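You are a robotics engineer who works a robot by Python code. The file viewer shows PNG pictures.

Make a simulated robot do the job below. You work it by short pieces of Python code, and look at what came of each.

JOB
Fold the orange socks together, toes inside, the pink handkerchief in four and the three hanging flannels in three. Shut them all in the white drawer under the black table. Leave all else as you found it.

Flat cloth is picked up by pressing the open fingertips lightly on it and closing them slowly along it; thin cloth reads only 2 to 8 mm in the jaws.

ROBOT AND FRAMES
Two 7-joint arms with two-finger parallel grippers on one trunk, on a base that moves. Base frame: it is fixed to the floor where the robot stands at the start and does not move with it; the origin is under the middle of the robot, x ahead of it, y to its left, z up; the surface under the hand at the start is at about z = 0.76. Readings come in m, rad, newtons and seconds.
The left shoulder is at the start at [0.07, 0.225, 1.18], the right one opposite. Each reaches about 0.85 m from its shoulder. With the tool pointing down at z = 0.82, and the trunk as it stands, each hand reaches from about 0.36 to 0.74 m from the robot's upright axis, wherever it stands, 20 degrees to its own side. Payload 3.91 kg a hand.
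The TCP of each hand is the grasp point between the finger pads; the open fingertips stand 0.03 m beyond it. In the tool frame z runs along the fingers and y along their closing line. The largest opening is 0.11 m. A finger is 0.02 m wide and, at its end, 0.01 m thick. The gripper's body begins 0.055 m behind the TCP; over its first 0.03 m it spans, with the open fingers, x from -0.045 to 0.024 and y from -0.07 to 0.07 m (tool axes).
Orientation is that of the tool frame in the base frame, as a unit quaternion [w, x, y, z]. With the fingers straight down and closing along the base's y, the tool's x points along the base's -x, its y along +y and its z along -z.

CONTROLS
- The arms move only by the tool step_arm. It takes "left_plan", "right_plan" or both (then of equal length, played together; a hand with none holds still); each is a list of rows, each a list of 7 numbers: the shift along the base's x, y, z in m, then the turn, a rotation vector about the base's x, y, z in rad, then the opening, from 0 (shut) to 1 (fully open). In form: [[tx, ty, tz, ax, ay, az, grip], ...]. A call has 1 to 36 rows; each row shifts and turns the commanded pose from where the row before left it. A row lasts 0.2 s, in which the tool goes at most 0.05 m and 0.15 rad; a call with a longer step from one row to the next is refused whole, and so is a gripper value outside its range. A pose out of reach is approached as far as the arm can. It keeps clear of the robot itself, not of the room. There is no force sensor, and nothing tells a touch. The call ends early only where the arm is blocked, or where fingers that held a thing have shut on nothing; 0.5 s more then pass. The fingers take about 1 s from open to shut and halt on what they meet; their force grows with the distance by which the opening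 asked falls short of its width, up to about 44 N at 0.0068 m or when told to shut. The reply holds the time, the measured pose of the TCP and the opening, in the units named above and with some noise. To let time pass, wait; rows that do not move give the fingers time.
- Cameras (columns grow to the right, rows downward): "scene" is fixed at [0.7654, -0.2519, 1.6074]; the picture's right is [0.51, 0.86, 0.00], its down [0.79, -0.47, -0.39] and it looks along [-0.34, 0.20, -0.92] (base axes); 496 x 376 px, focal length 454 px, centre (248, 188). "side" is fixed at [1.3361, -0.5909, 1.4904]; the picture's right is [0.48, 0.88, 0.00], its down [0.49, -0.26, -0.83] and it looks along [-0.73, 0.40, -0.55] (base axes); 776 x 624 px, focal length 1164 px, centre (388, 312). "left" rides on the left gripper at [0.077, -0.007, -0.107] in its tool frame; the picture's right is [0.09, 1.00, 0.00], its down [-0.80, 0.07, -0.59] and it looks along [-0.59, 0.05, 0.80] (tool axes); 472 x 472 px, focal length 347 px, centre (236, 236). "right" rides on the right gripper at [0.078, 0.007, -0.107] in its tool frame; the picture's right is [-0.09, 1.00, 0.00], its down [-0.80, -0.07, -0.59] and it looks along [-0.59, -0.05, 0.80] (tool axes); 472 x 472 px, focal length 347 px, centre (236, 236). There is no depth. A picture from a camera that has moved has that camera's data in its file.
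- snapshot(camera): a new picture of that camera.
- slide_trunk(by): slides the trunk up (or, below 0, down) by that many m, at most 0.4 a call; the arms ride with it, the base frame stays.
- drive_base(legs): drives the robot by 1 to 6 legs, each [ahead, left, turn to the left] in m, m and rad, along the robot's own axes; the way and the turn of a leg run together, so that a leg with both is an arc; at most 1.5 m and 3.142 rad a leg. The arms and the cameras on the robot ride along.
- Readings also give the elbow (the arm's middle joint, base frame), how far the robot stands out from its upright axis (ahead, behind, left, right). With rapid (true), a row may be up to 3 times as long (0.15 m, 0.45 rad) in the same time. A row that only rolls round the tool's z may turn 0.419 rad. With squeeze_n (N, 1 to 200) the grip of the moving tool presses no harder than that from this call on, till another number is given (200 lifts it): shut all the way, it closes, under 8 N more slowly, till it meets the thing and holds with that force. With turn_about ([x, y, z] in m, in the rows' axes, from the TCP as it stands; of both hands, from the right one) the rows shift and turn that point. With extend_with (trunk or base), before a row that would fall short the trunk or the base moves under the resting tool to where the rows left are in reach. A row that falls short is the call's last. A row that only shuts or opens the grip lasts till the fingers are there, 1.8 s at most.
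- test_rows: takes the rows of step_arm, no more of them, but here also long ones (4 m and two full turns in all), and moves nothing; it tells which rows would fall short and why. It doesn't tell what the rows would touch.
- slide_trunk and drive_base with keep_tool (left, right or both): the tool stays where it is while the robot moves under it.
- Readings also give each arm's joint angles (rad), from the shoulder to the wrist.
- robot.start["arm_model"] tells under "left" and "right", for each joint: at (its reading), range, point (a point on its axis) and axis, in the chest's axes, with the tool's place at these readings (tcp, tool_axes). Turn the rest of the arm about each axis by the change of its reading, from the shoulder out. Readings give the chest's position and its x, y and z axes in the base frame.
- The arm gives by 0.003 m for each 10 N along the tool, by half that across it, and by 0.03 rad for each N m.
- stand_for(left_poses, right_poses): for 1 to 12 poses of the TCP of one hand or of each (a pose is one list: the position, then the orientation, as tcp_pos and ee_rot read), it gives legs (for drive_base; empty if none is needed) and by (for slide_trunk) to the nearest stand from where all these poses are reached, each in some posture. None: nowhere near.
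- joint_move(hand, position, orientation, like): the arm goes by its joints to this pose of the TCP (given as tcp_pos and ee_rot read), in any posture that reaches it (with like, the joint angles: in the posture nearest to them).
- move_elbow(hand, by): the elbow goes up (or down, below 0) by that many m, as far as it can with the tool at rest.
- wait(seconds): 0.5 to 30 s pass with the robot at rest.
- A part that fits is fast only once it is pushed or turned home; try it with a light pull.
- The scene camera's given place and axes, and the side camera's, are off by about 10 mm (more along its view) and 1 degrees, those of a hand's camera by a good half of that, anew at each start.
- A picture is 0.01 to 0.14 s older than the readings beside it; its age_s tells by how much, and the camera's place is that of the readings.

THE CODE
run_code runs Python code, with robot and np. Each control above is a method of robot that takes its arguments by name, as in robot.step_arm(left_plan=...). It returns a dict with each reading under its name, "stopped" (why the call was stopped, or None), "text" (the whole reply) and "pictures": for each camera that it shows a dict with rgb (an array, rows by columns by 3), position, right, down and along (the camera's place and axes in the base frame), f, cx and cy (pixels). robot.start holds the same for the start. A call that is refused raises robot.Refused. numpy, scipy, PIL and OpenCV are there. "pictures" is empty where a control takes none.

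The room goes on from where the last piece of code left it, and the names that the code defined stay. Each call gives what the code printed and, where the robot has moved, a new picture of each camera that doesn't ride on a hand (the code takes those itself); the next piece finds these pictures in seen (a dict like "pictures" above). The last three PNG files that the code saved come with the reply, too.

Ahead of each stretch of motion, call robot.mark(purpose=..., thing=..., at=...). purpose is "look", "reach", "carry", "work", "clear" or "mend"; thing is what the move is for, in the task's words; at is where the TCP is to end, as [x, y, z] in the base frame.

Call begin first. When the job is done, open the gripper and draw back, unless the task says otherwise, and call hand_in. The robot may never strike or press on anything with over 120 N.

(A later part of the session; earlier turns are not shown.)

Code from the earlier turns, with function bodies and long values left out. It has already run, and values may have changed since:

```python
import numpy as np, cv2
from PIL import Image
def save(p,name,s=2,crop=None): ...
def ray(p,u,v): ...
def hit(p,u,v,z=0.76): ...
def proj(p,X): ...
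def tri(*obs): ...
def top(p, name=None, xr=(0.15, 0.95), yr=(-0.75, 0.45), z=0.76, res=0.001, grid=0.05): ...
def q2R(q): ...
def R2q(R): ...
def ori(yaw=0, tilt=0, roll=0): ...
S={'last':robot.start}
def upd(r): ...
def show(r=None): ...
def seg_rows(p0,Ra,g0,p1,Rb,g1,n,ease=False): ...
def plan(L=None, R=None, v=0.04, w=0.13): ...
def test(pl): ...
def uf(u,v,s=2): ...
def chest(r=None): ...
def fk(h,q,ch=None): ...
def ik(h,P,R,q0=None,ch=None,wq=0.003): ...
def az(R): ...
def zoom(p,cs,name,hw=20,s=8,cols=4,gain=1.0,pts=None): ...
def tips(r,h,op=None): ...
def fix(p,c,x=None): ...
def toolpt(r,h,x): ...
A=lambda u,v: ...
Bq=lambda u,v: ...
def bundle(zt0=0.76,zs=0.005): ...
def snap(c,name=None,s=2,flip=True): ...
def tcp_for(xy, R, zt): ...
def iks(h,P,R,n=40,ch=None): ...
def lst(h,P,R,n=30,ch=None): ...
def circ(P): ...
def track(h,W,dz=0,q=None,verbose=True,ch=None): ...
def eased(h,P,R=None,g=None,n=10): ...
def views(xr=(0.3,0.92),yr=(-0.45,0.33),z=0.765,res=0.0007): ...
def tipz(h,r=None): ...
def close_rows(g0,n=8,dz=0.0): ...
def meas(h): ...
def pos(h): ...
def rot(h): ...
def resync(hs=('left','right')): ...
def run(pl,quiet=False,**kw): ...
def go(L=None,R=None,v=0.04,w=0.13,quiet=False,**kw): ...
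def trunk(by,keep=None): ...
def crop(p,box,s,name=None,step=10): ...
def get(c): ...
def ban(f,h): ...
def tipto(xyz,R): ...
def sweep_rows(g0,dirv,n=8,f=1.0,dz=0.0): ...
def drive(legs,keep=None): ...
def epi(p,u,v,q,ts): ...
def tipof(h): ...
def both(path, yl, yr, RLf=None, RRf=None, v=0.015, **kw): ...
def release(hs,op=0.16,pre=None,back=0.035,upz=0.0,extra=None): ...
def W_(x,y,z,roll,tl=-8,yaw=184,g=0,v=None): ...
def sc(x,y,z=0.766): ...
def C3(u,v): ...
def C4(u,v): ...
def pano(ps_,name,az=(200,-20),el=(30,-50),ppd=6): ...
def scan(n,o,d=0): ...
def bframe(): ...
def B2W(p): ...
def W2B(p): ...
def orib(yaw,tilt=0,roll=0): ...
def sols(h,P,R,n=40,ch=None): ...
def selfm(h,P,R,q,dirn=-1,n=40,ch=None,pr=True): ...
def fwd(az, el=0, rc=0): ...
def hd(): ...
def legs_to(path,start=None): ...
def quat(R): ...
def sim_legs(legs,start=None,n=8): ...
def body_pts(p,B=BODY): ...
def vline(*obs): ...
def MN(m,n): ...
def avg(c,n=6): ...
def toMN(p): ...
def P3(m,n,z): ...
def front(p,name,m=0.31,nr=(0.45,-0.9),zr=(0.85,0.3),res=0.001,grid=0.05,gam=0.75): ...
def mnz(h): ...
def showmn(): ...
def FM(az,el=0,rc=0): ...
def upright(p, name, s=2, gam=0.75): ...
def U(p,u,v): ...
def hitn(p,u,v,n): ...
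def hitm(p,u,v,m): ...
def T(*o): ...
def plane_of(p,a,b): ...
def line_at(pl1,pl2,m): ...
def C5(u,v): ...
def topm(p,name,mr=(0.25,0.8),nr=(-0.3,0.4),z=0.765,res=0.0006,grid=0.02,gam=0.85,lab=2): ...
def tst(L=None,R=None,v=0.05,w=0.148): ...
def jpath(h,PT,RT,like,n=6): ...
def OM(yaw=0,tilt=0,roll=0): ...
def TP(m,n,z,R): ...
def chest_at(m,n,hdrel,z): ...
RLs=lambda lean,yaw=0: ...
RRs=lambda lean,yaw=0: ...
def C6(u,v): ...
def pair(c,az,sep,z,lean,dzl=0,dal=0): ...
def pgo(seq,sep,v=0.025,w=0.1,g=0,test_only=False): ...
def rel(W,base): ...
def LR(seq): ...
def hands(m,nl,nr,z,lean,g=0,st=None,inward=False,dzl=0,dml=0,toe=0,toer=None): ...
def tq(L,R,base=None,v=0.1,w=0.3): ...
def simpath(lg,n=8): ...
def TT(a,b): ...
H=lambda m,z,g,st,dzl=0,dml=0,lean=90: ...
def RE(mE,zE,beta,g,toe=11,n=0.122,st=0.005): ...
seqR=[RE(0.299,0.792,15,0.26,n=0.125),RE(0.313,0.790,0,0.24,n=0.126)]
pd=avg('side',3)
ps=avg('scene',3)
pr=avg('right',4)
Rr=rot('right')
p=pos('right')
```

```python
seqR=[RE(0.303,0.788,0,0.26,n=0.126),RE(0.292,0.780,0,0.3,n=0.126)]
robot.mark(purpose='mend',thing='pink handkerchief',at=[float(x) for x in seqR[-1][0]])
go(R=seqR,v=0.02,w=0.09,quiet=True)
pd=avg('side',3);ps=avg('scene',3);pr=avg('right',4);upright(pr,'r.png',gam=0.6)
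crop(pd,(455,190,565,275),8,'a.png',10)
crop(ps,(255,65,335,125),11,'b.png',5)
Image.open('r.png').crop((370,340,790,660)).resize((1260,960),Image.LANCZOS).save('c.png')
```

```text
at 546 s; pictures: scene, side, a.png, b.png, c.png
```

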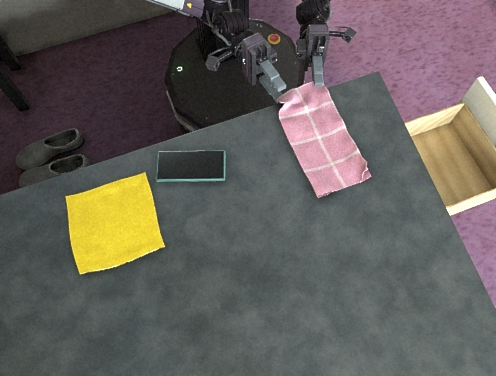

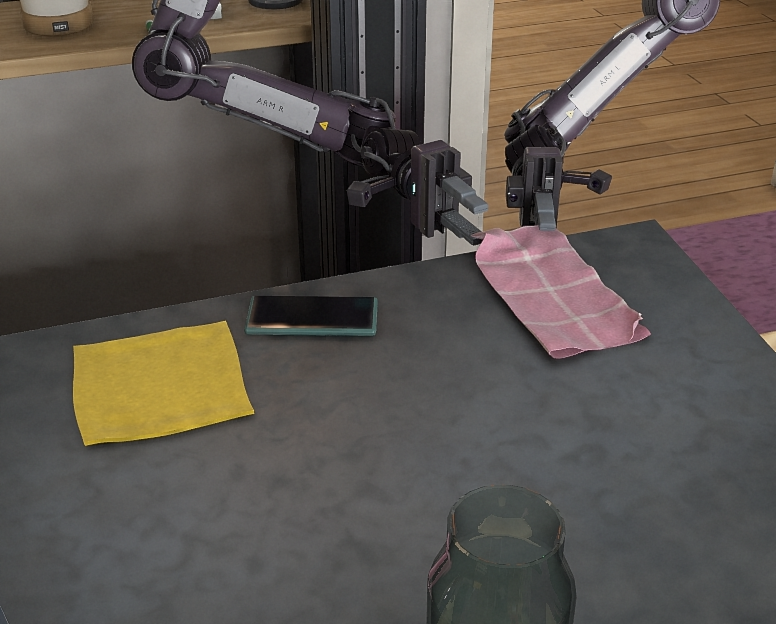

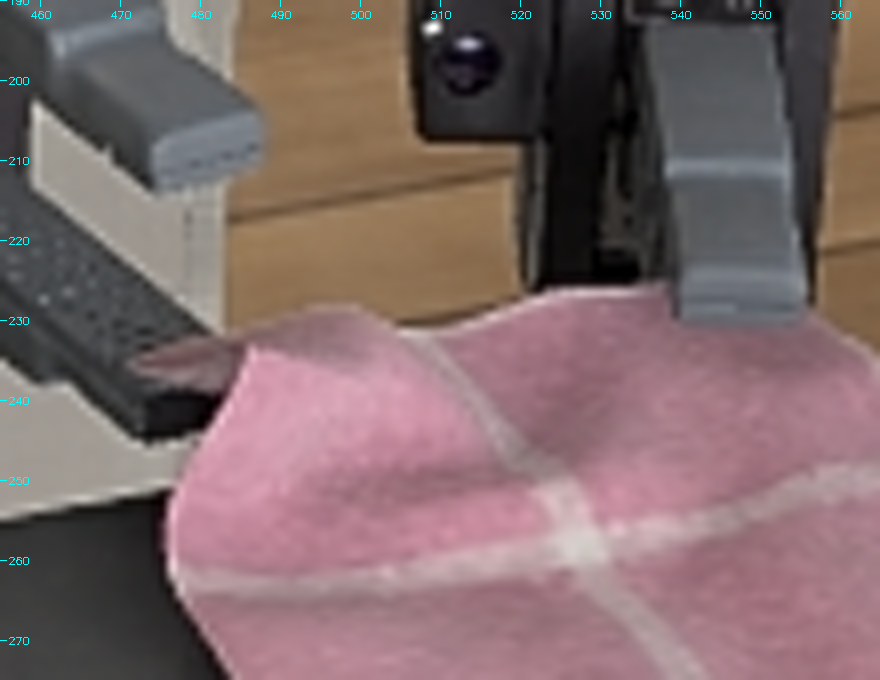

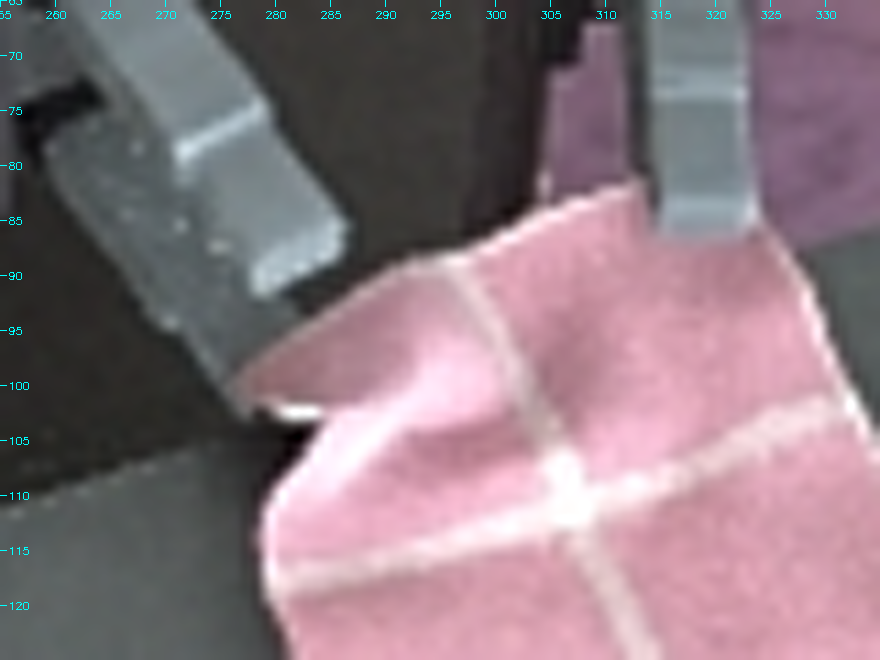

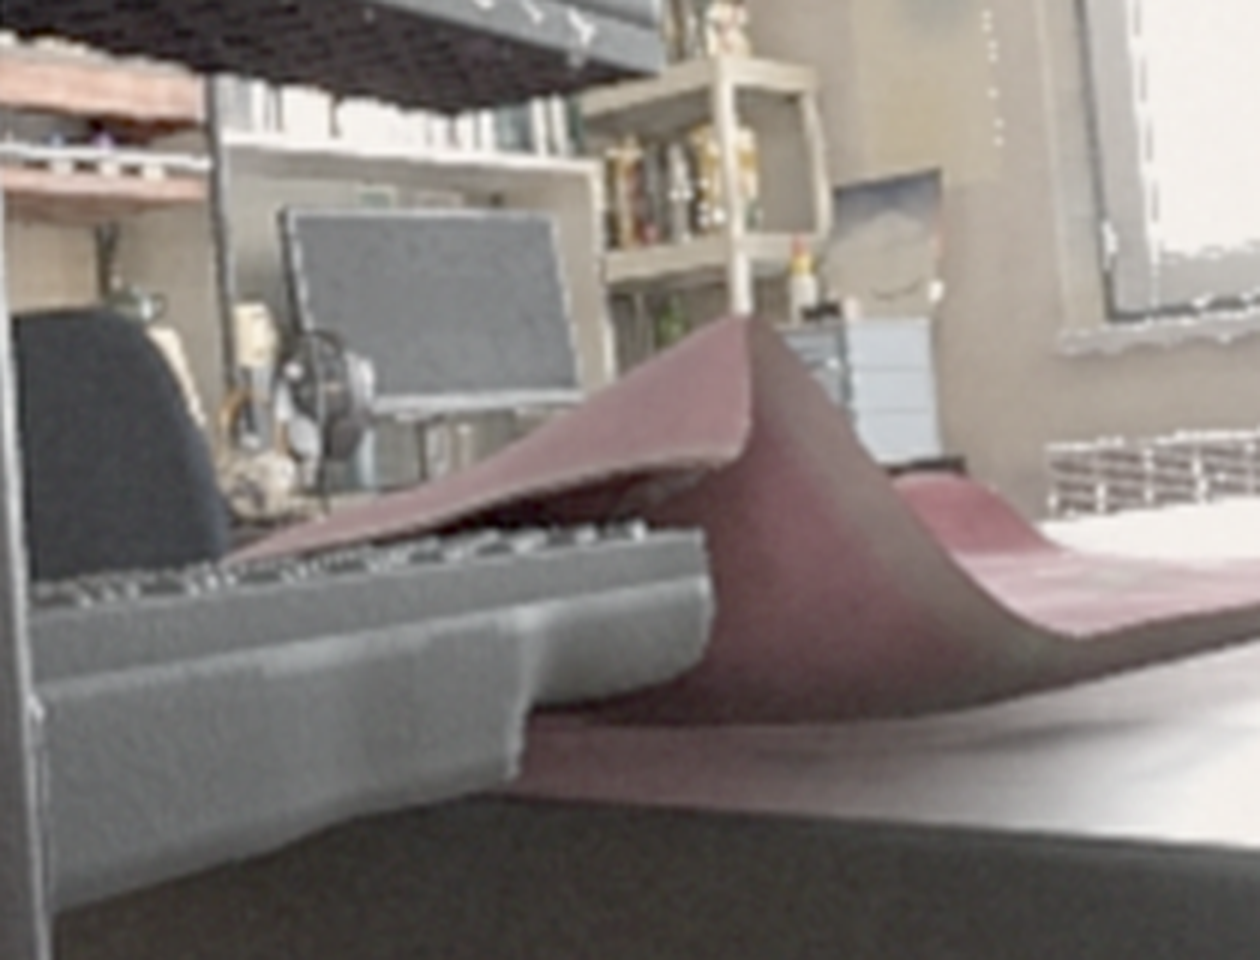

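```python
seqR=[RE(0.296,0.780,-28,0.3,n=0.128),RE(0.297,0.780,-28,0.0,n=0.128,st=0.0022),RE(0.297,0.780,-28,0.0,n=0.128),RE(0.297,0.780,-28,0.0,n=0.128)]
robot.mark(purpose='reach',thing='pink handkerchief',at=[float(x) for x in seqR[-1][0]])
go(R=seqR,v=0.02,w=0.1)
pd=avg('side',3);ps=avg('scene',3);pr=avg('right',4);upright(pr,'r.png',gam=0.6)
crop(pd,(455,190,565,275),8,'a.png',10)
crop(ps,(255,65,335,125),11,'b.png',5)
Image.open('r.png').crop((370,340,790,660)).resize((1260,960),Image.LANCZOS).save('c.png')
```

```text
right lag mm [0.6 0.5 0.5] tipz 0.77
left [0.2885 0.1877 0.7648] yaw/tilt/roll [-119.5    0.3   90.2] open 0.0023 J [ 0.51  0.58 -1.83  1.6   1.24 -0.19 -0.86] elb [0.079, 0.549, 0.931]
right [0.2881 0.0764 0.7943] yaw/tilt/roll [ 90.2   4.8 -62.4] open 0.0019 J [-0.01  0.52 -0.96  2.    0.7  -0.66 -1.23] elb [-0.142, -0.161, 0.893]
base [-0.1629, 0.2049, -0.151] chest z 1.1609 t 549.3 stopped None
at 549 s; pictures: scene, side, a.png, b.png, c.png
```

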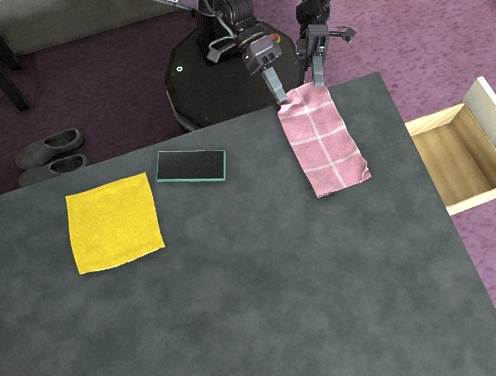

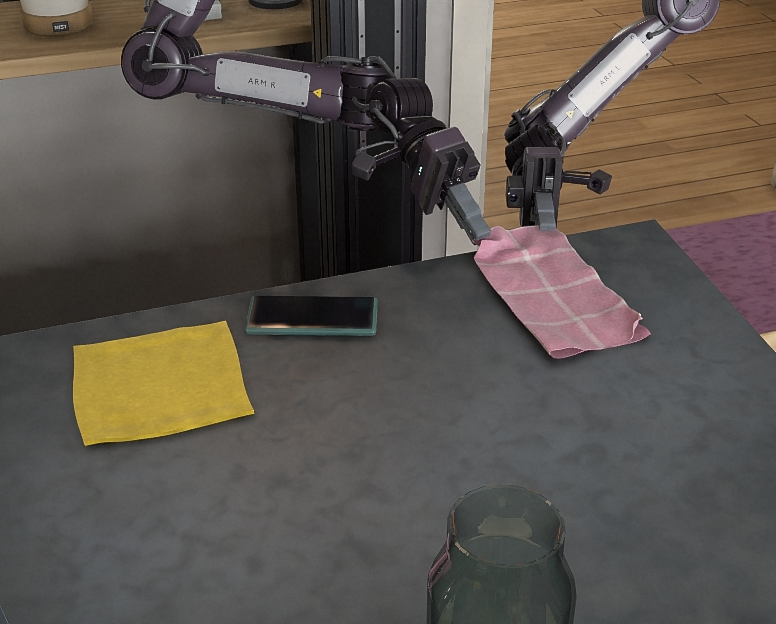

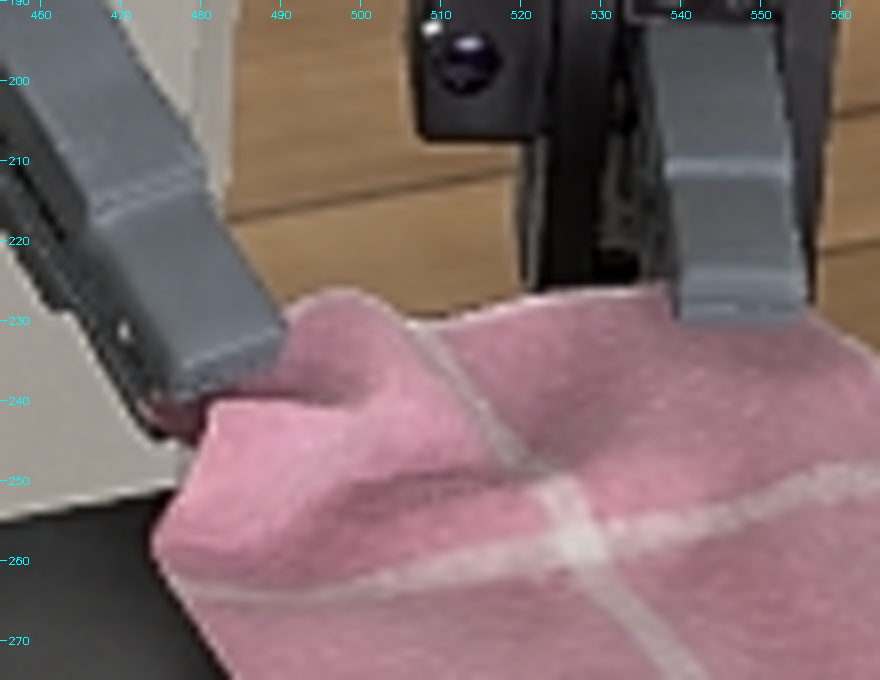

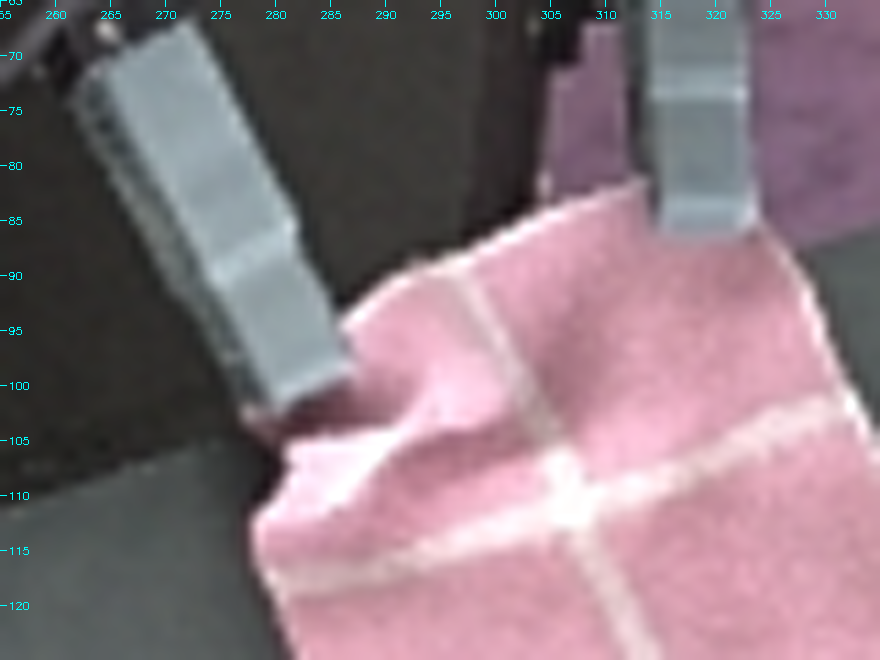

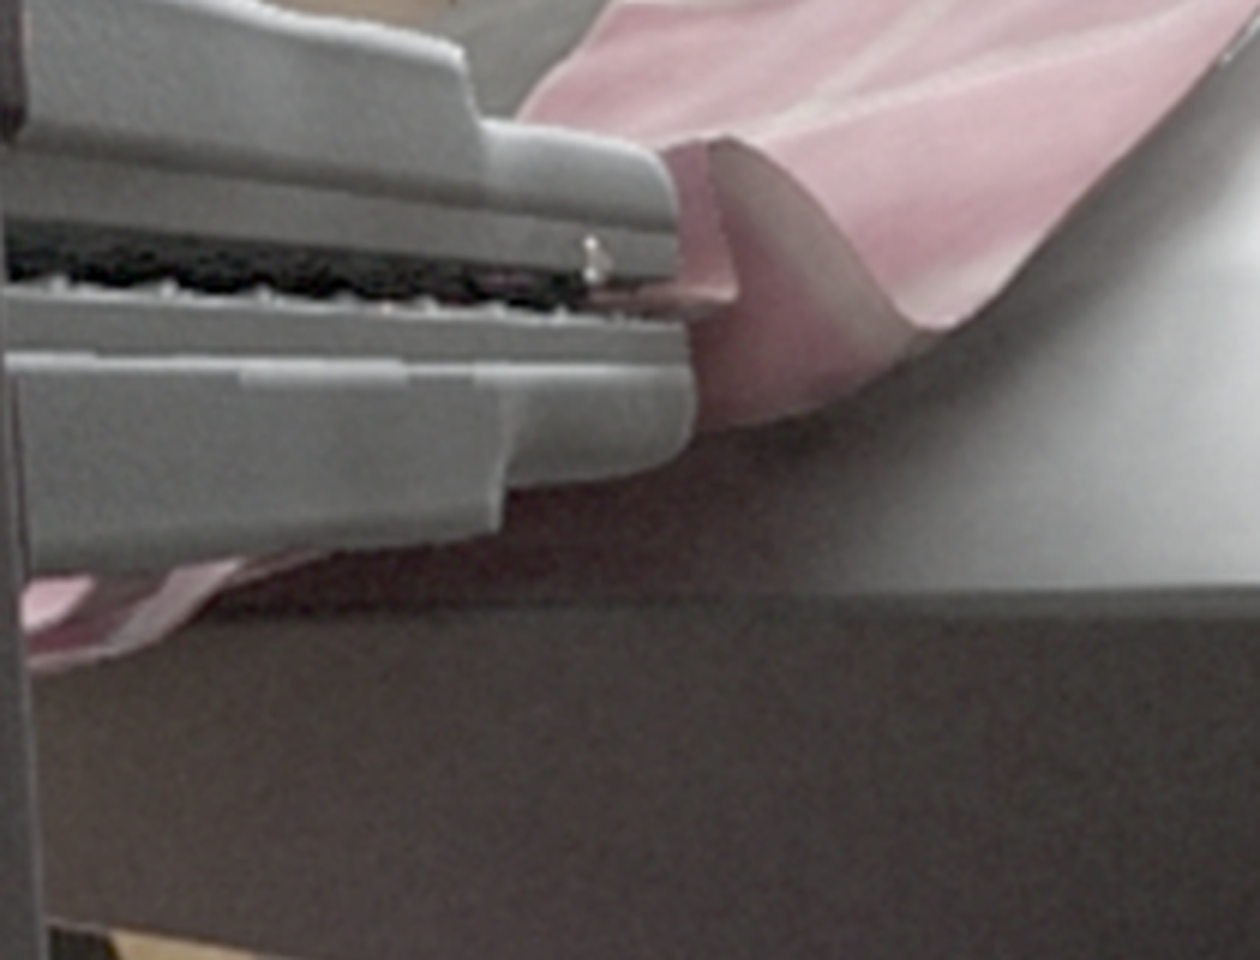

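```python
SEP=0.103;nc=0.172
def Hk(m,z,lean,toe=8,nc_=None,st=None,dzl=None,g=0,sep=None):
    n=nc if nc_ is None else nc_;sp=SEP if sep is None else sep;a=np.radians(lean);d=0.006
    return hands(m,n+sp/2,n-sp/2,z,lean,g,st,toe=toe,dzl=-d*np.cos(a) if dzl is None else dzl,dml=d*np.sin(a))
seq=[Hk(0.283,0.81,68,15,st=0.015),Hk(0.305,0.88,48,14),Hk(0.35,0.955,25,12),Hk(0.40,1.01,10,10),Hk(0.43,1.05,0,8)]
L,R=LR(seq);print(tq(L,R,v=0.03,w=0.1))
for h,W in (('left',L),('right',R)):
    q=track(h,[(w[0],w[1]) for w in W]);print(toMN(fk(h,q)[2][3]))
```

```text
n=18 left : row 18 (row 18: the arm would meet the other arm short by 0.009 m and 0.035 rad | right: row 18 (row 18: the arm would meet the other arm short by 0.017 m and 0.052 rad
[0.296 0.185 0.819] [ 0.63  0.73 -1.69  2.01  0.94 -0.74 -0.85] err 0.0 m 0.5
[0.322 0.18  0.895] [-0.01  0.21 -0.54  2.18  0.12 -1.23 -1.21] err 0.0 m 0.33
[0.373 0.17  0.976] [ 0.44 -0.16 -0.34  1.9   0.16 -1.89 -1.4 ] err 0.0002 m 0.12
[0.428 0.16  1.033] [ 0.82 -0.31 -0.12  1.42  0.01 -1.99 -1.31] err 0.0352 m 0.02
[0.462 0.154 1.074] [ 1.34 -0.32  0.05  0.68  0.02 -1.99 -1.31] err 0.0452 m 0.02
[0.149 0.316 1.115]
[0.271 0.069 0.821] [-0.05  0.64 -0.95  2.09  0.66 -0.54 -1.17] err 0.0 m 0.42
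[0.298 0.065 0.899] [-0.11  0.14 -0.45  2.25  0.2  -1.23 -1.38] err 0.0 m 0.27
[0.352 0.057 0.982] [ 0.41 -0.16 -0.26  1.96  0.1  -1.92 -1.39] err 0.0003 m 0.08
[0.408 0.049 1.039] [ 0.79 -0.27 -0.09  1.48  0.   -1.99 -1.33] err 0.0468 m 0.02
[0.443 0.044 1.08 ] [ 1.69 -0.33 -0.23  0.05  1.28 -1.99 -2.49] err 0.0301 m 0.02
[0.15  0.061 1.214]
at 549 s; pictures: scene, side
```

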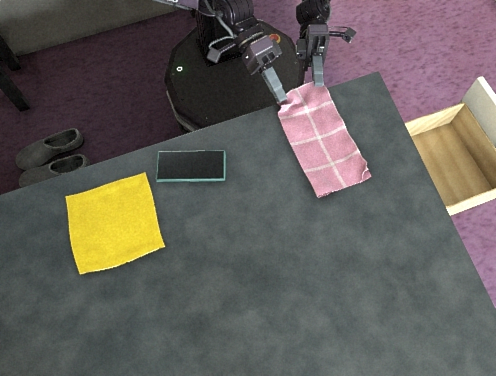

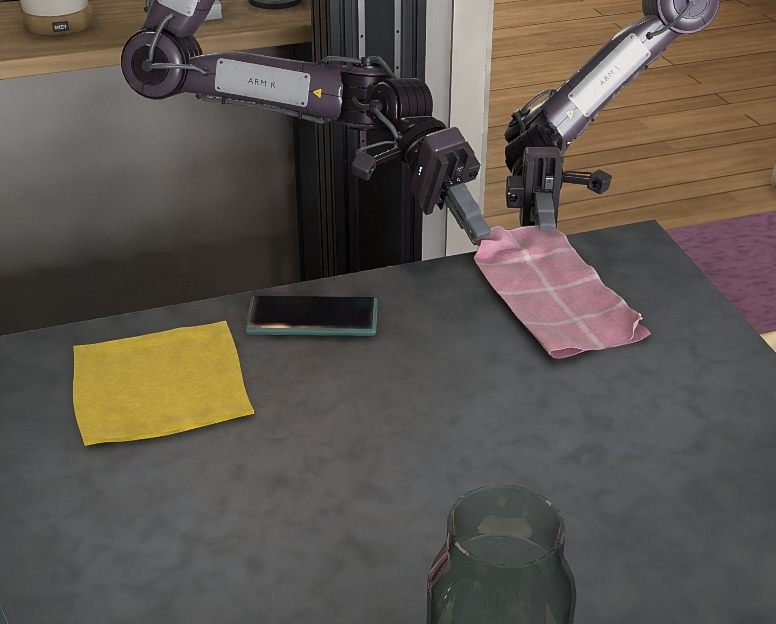

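```python
for h in ('left','right'):
    q=np.array(S['last'][h+'_joint angles']);print(h,q.round(2));o=selfm(h,pos(h),rot(h),q,dirn=1)
w=seq[1]
for h,ww in (('left',w[0]),('right',w[1])):
    q=track(h,[(s[0 if h=='left' else 1][0],s[0 if h=='left' else 1][1]) for s in seq[:2]],verbose=False);print(h,q.round(2));o=selfm(h,ww[0],ww[1],q,dirn=1)
```

```text
left [ 0.51  0.58 -1.83  1.6   1.24 -0.19 -0.86]
    [ 0.57  0.57 -1.91  1.58  1.27 -0.24 -0.83] [0.2  0.37 0.94]
    [ 0.73  0.5  -2.14  1.55  1.41 -0.38 -0.76] [0.24 0.36 0.95]
right [-0.01  0.52 -0.96  2.    0.7  -0.66 -1.23]
    [ 0.05  0.57 -1.02  1.99  0.7  -0.68 -1.15] [ 0.09 -0.37  0.9 ]
    [ 0.39  0.7  -1.4   1.98  0.83 -0.8  -0.92] [ 0.16 -0.4   0.94]
    [ 0.74  0.72 -1.8   1.97  0.92 -0.91 -0.69] [ 0.22 -0.4   0.98]
    [ 1.09  0.65 -2.18  1.97  0.95 -1.03 -0.42] [ 0.28 -0.39  1.04]
    [ 1.38  0.5  -2.49  1.98  0.87 -1.16 -0.06] [ 0.33 -0.35  1.1 ]
    [ 1.38  0.5  -2.49  1.98  0.87 -1.16 -0.06] [ 0.33 -0.35  1.1 ]
left [-0.01  0.21 -0.54  2.18  0.12 -1.23 -1.21]
    [ 0.01  0.24 -0.54  2.18  0.05 -1.23 -1.11] [0.08 0.29 0.87]
    [ 0.12  0.38 -0.55  2.18 -0.29 -1.22 -0.66] [0.11 0.33 0.88]
    [ 0.29  0.53 -0.64  2.17 -0.59 -1.18 -0.2 ] [0.15 0.37 0.91]
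    [ 0.57  0.67 -0.87  2.15 -0.76 -1.11  0.21] [0.2  0.4  0.96]
    [ 0.92  0.77 -1.21  2.15 -0.81 -1.02  0.53] [0.25 0.42 1.03]
    [ 1.29  0.77 -1.59  2.15 -0.77 -0.94  0.79] [0.28 0.42 1.1 ]
    [ 1.66  0.68 -1.97  2.16 -0.69 -0.86  1.03] [0.31 0.4  1.17]
    [ 1.98  0.47 -2.31  2.17 -0.56 -0.77  1.3 ] [0.32 0.35 1.26]
    [ 2.19  0.22 -2.52  2.17 -0.42 -0.71  1.53] [0.31 0.28 1.32]
right [-0.11  0.14 -0.45  2.25  0.2  -1.23 -1.38]
    [-0.1   0.17 -0.44  2.25  0.13 -1.23 -1.29] [ 0.05 -0.26  0.86]
    [-0.02  0.32 -0.43  2.25 -0.23 -1.23 -0.83] [ 0.08 -0.31  0.87]
    [ 0.11  0.48 -0.47  2.23 -0.54 -1.2  -0.37] [ 0.11 -0.35  0.9 ]
    [ 0.34  0.66 -0.64  2.22 -0.75 -1.14  0.07] [ 0.16 -0.4   0.94]
    [ 0.67  0.81 -0.95  2.22 -0.82 -1.06  0.41] [ 0.21 -0.43  1.  ]
    [ 1.04  0.88 -1.34  2.22 -0.8  -0.98  0.66] [ 0.25 -0.44  1.06]
    [ 1.43  0.86 -1.73  2.22 -0.74 -0.92  0.87] [ 0.27 -0.43  1.13]
    [ 1.79  0.73 -2.11  2.23 -0.64 -0.84  1.09] [ 0.3  -0.41  1.2 ]
    [ 2.05  0.54 -2.38  2.24 -0.53 -0.79  1.29] [ 0.31 -0.36  1.27]
at 549 s; pictures: none, as the robot has not moved
```

```python
L,R=LR(seq[:2])
robot.mark(purpose='carry',thing='pink handkerchief',at=[float(x) for x in L[-1][0]])
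go(L=L,R=R,v=0.03,w=0.1);showmn()
```

```text
left lag mm [-0.4  0.9 -0.4] tipz 0.8657
right lag mm [0.5 0.3 0.9] tipz 0.8712
left [0.3216 0.181  0.8951] yaw/tilt/roll [-110.3    9.5   48.9] open 0.0023 J [ 0.34  0.58 -0.68  2.18 -0.65 -1.16 -0.08] elb [0.058, 0.557, 0.924]
right [0.2987 0.0652 0.9004] yaw/tilt/roll [ 91.    9.2 -48.8] open 0.0019 J [-0.02  0.33 -0.45  2.26 -0.16 -1.24 -0.88] elb [-0.132, -0.115, 0.874]
base [-0.1629, 0.2049, -0.151] chest z 1.1609 t 551.6 stopped None
base mn [-0.194  0.175] hd rel 0.8 L [0.287 0.232 0.895] elb [-0.035  0.559  0.924] R [0.284 0.114 0.9  ] elb [-0.111 -0.135  0.874]
at 552 s; pictures: scene, side
```

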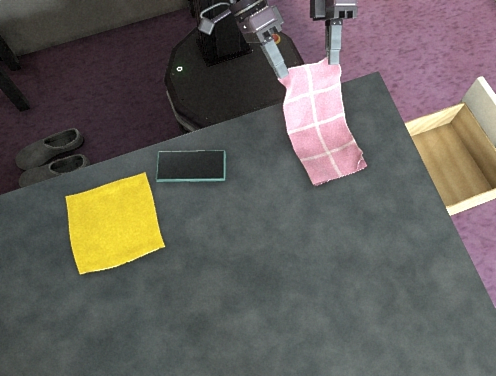

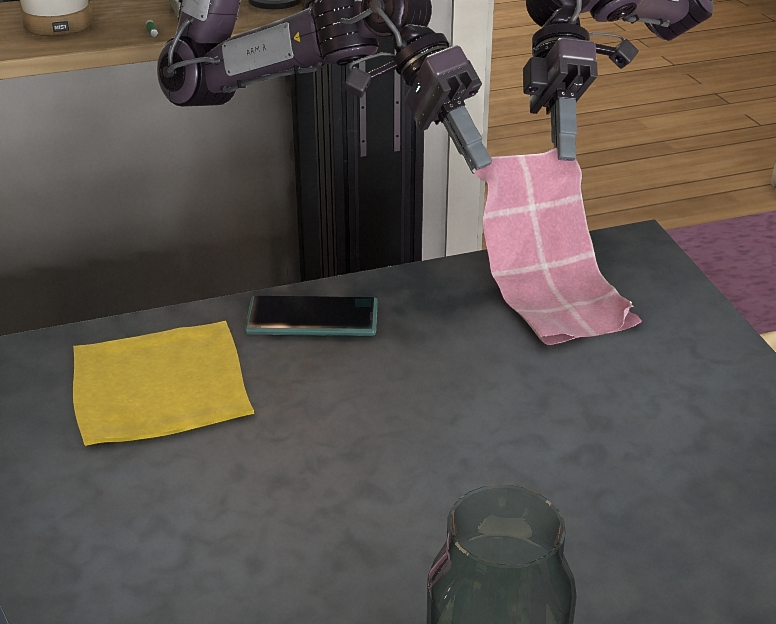

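```python
robot.mark(purpose='carry',thing='pink handkerchief',at=[float(x) for x in pos('left')])
def elbow(h,by):
    r=upd(robot.move_elbow(hand=h,by=by));print(h,r['stopped'],np.round(r[h+'_joint angles'],2),toMN(r[h+'_elbow']),'tcp err',np.round((meas(h)[0]-pos(h))*1000,1))
elbow('left',0.24);elbow('right',0.28)
L,R=LR(seq[2:]);print(tq(L,R,v=0.03,w=0.1))
```

```text
left None [ 1.6   0.72 -1.92  2.18 -0.7  -0.88  0.98] [0.102 0.591 1.162] tcp err [-0.4  0.7 -0.3]
right None [ 1.44  0.85 -1.73  2.24 -0.76 -0.93  0.89] [ 0.09  -0.256  1.129] tcp err [ 0.7 -0.3  0.3]
OK(10)
at 558 s; pictures: scene, side
```

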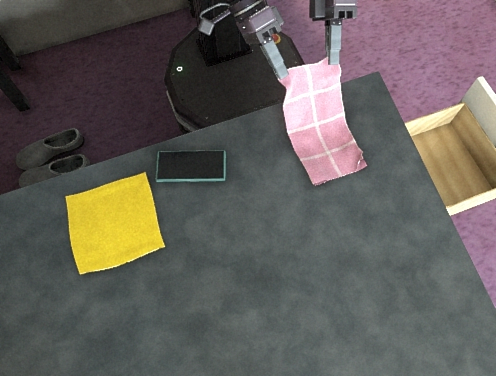

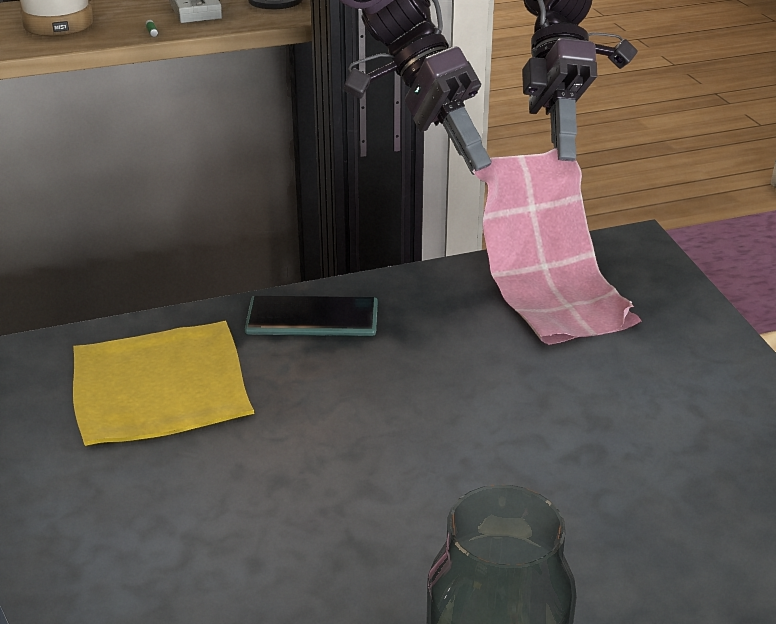

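```python
seq=[Hk(0.325,0.955,25,12),Hk(0.345,1.01,10,9),Hk(0.35,1.045,0,7)]
L,R=LR(seq);print(tq(L,R,v=0.03,w=0.1))
robot.mark(purpose='carry',thing='pink handkerchief',at=[float(x) for x in L[-1][0]])
go(L=L,R=R,v=0.025,w=0.09);showmn()
pl=avg('left',2);pr=avg('right',3);upright(pl,'l.png');upright(pr,'r.png')
```

```text
OK(10)
left lag mm [-0.2  0.7 -1. ] tipz 1.0368
right lag mm [0.9 0.4 0.7] tipz 1.0444
left [0.3825 0.167  1.0678] yaw/tilt/roll [-99.7   6.8   0. ] open 0.0023 J [ 2.15  0.21 -1.94  1.27 -1.41  0.67  1.02] elb [0.192, 0.425, 1.318]
right [0.3654 0.0579 1.0755] yaw/tilt/roll [80.7  6.9 -0.3] open 0.0019 J [ 2.15  0.29 -1.9   1.31 -1.46  0.63  1.01] elb [0.106, -0.13, 1.315]
base [-0.1629, 0.2049, -0.151] chest z 1.161 t 560.7 stopped None
base mn [-0.194  0.175] hd rel 0.8 L [0.35  0.228 1.068] elb [0.119 0.451 1.318] R [0.351 0.117 1.076] elb [ 0.126 -0.111  1.315]
at 562 s; pictures: scene, side, l.png, r.png
```

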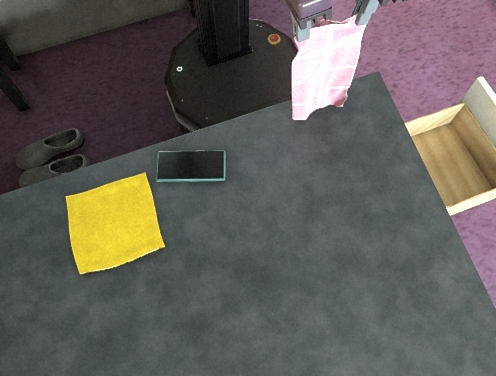

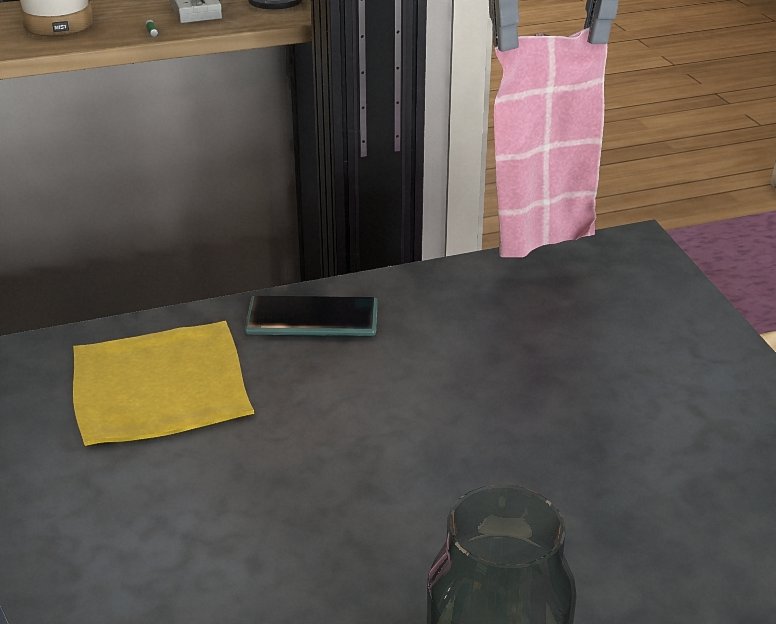

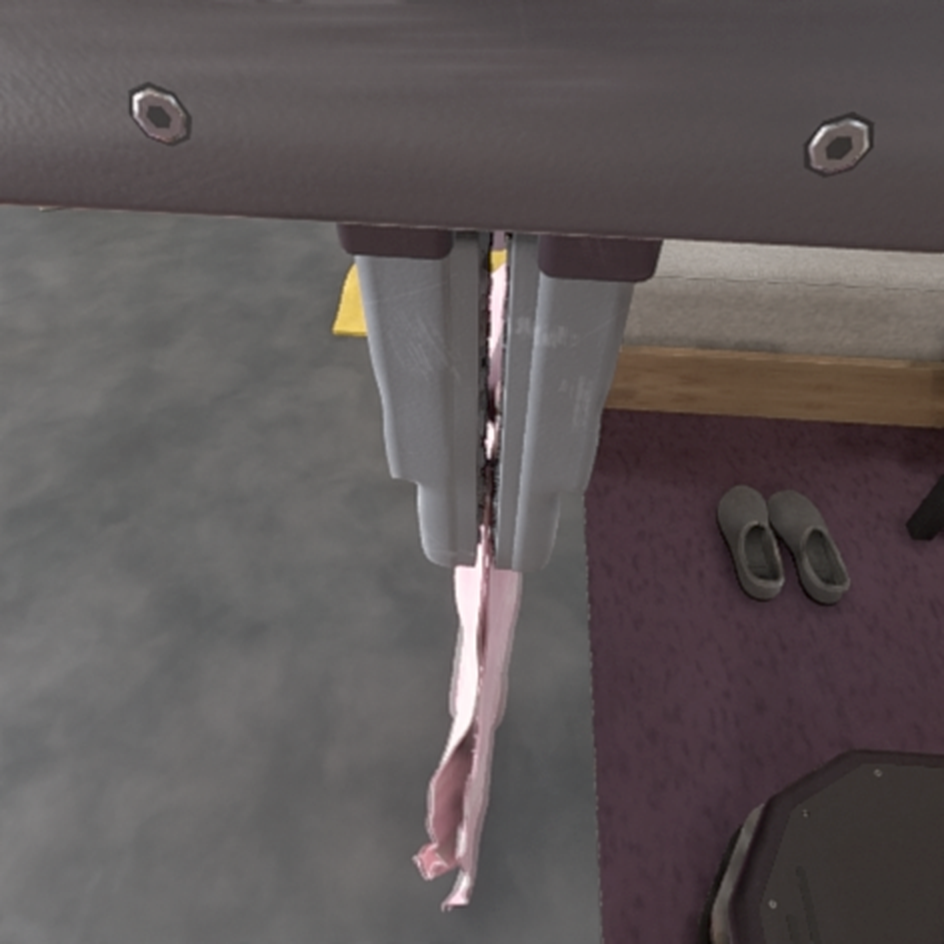

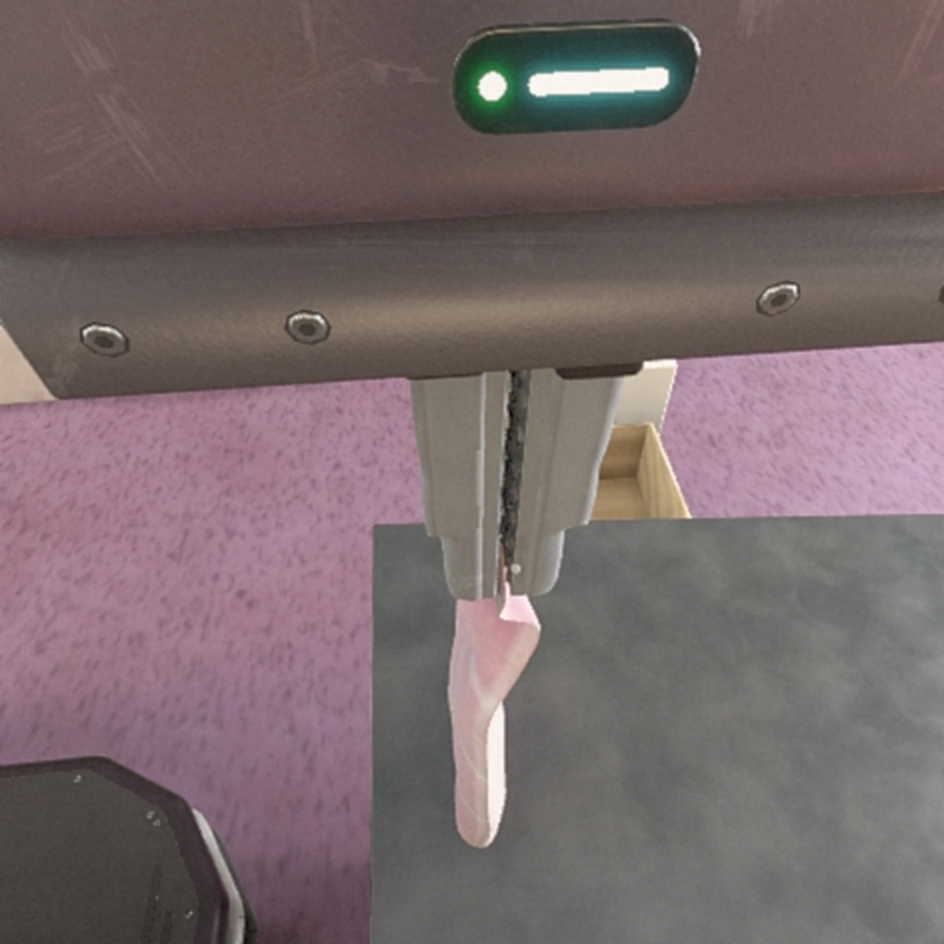

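```python
robot.mark(purpose='carry',thing='pink handkerchief',at=[float(x) for x in P3(0.51,0.57,0.93)])
drive(legs_to([(*MN(-0.045,0.52),-9.5)]));showmn()
trunk(-0.15);showmn()
pl=avg('left',3);pr=avg('right',3);upright(pl,'l.png');upright(pr,'r.png')
```

```text
left [0.5856 0.4796 1.0669] yaw/tilt/roll [-1.004e+02  6.800e+00 -1.000e-01] open 0.0023 J [ 2.15  0.21 -1.94  1.27 -1.41  0.67  1.02] elb [0.397, 0.739, 1.317]
right [0.5667 0.3711 1.0751] yaw/tilt/roll [80.   7.  -0.2] open 0.0019 J [ 2.15  0.29 -1.9   1.31 -1.46  0.63  1.01] elb [0.305, 0.185, 1.315]
base [0.0392, 0.5265, -0.153] chest z 1.161 t 564.5 stopped None
stands out [0.61, 0.26, 0.35, 0.37]
base mn [-0.048  0.526] hd rel 0.7 L [0.498 0.57  1.067] elb [0.27  0.794 1.317] R [0.498 0.46  1.075] elb [0.27  0.233 1.315]
left [0.585  0.4793 0.9183] yaw/tilt/roll [-100.4    6.8   -0. ] open 0.0023 J [ 2.15  0.2  -1.94  1.26 -1.41  0.67  1.01] elb [0.397, 0.739, 1.168]
right [0.5655 0.3704 0.9257] yaw/tilt/roll [79.9  6.9 -0.3] open 0.0019 J [ 2.15  0.29 -1.9   1.31 -1.46  0.63  1.01] elb [0.305, 0.185, 1.165]
base [0.0393, 0.5266, -0.154] chest z 1.0112 t 567.2 stopped None
base mn [-0.048  0.526] hd rel 0.7 L [0.498 0.569 0.918] elb [0.27  0.794 1.168] R [0.497 0.459 0.926] elb [0.27  0.233 1.165]
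at 568 s; pictures: scene, side, l.png, r.png
```

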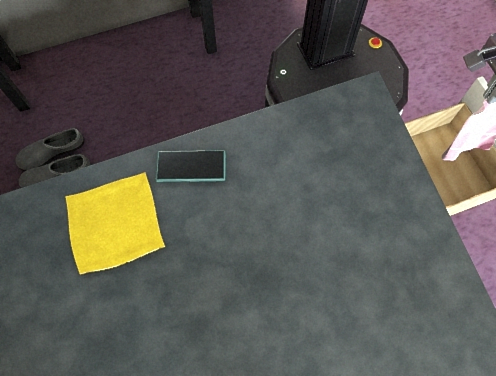

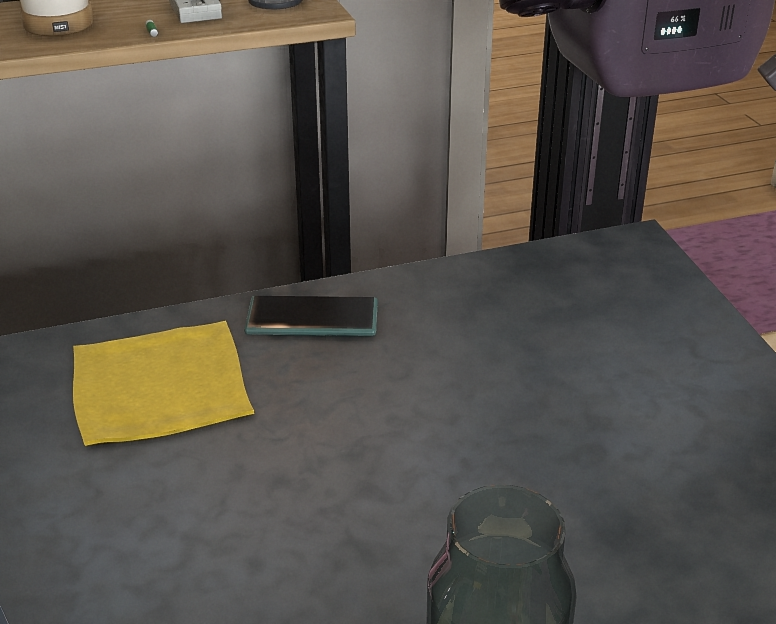

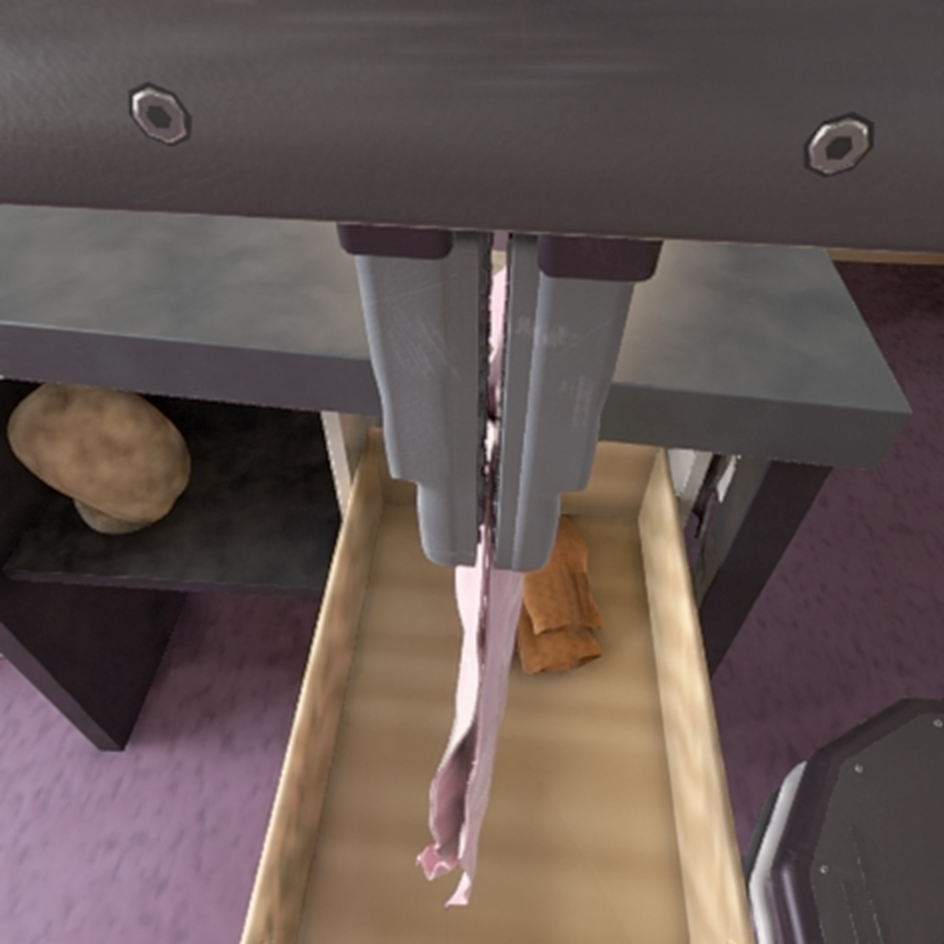

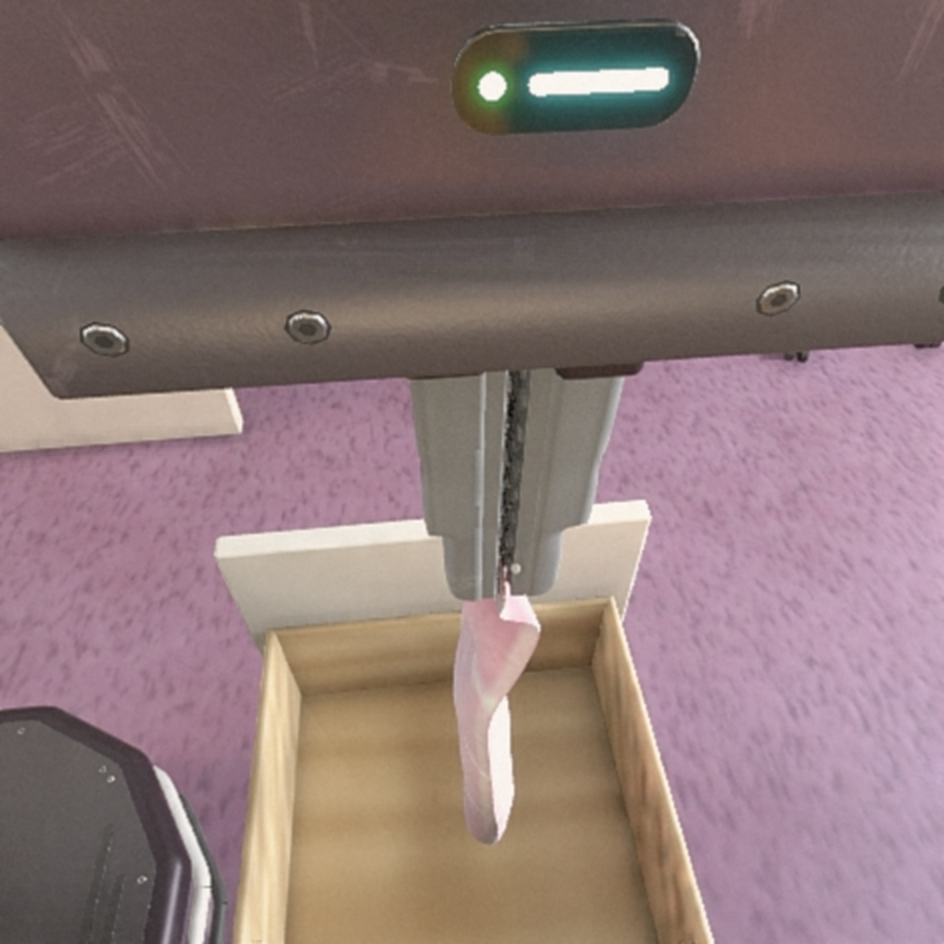

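```python
for nm,p,uv,z in [('table corner',pl,(911,412),0.76),('table edge',pl,(620,385),0.76),('table edge far',pl,(10,324),0.76),('under',pl,(620,442),0.718),
  ('panel near in',pr,(215,556),0.683),('panel far in',pr,(651,518),0.683),('panel near out',pr,(218,538),0.683),('wall near in',pr,(275,632),0.595),('wall far in',pr,(609,598),0.595),('floor near',pr,(303,696),0.512),('floor far',pr,(592,667),0.512),
  ('floor nearL',pl,(684,940),0.512),('floor farL',pl,(297,940),0.512),('floor back near',pl,(639,518),0.512),('floor back far',pl,(382,505),0.512),('sock a',pl,(599,657),0.52),('sock b',pl,(526,672),0.52)]:
    print(nm,toMN(hit(*U(p,*uv),z)))
ps=avg('scene',4);crop(ps,(400,60,496,220),6,'b.png',10)
print(T(U(pr,215,556),(ps,478.5,78.5)))
```

```text
table corner [0.292 0.375 0.76 ]
table edge [0.439 0.365 0.76 ]
table edge far [0.785 0.34  0.76 ]
under [0.432 0.365 0.718]
panel near in [0.348 0.635 0.683]
panel far in [0.62  0.637 0.683]
panel near out [0.348 0.648 0.683]
wall near in [0.366 0.632 0.595]
wall far in [0.605 0.635 0.595]
floor near [0.371 0.623 0.512]
floor far [0.6   0.625 0.512]
floor nearL [0.375 0.568 0.512]
floor farL [0.602 0.586 0.512]
floor back near [0.373 0.25  0.512]
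floor back far [0.606 0.253 0.512]
sock a [0.417 0.394 0.52 ]
sock b [0.472 0.41  0.52 ]
(array([0.358, 0.619, 0.706]), [[-0.7, 1.6], [-0.9, 0.1]])
at 568 s; pictures: b.png
```

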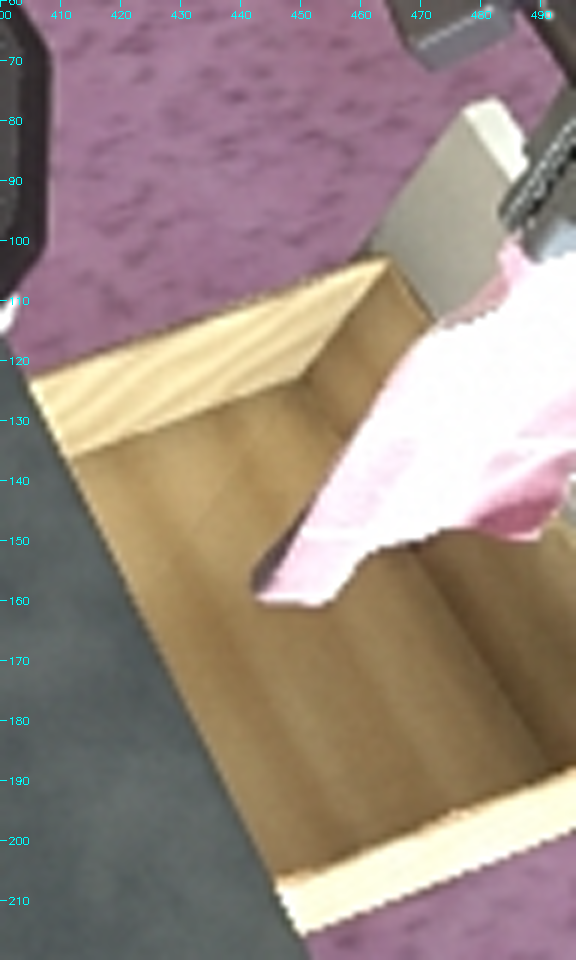

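```python
nc=0.535
seq=[Hk(0.505,0.83,0,5),Hk(0.507,0.782,0,4,st=0.02),Hk(0.49,0.757,0,3,st=0.012),Hk(0.445,0.705,0,3,st=0.015),Hk(0.405,0.66,0,3,st=0.015)]
L,R=LR(seq);print(tq(L,R,v=0.03,w=0.1))
L2,R2=LR(seq+[Hk(0.39,0.635,-5,3),Hk(0.43,0.615,-10,3),Hk(0.487,0.575,-15,3)]);print(tq(L2,R2,v=0.03,w=0.1))
robot.mark(purpose='work',thing='pink handkerchief',at=[float(x) for x in L[-1][0]])
go(L=L,R=R,v=0.03,w=0.09);showmn()
pl=avg('left',3);pr=avg('right',3);upright(pl,'l.png');upright(pr,'r.png')
ps=avg('scene',4);crop(ps,(400,60,496,220),6,'b.png',10)
```

```text
OK(19)
OK(25)
left lag mm [ 0.4  0.1 -0.9] tipz 0.6526
right lag mm [-0.2  0.  -0.3] tipz 0.6592
left [0.4969 0.5133 0.6831] yaw/tilt/roll [-99.3   3.2  -0.1] open 0.0023 J [ 1.82  0.36 -2.09  1.75 -1.05  0.17  1.37] elb [0.431, 0.78, 1.072]
right [0.4788 0.4085 0.6897] yaw/tilt/roll [80.5  3.2  0.1] open 0.0019 J [ 1.8   0.33 -2.05  1.74 -1.09  0.16  1.4 ] elb [0.337, 0.167, 1.069]
base [0.0393, 0.5266, -0.154] chest z 1.0103 t 572.7 stopped None
base mn [-0.048  0.526] hd rel 0.7 L [0.405 0.588 0.683] elb [0.296 0.84  1.072] R [0.405 0.482 0.69 ] elb [0.305 0.22  1.069]
at 573 s; pictures: scene, side, l.png, r.png, b.png
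```

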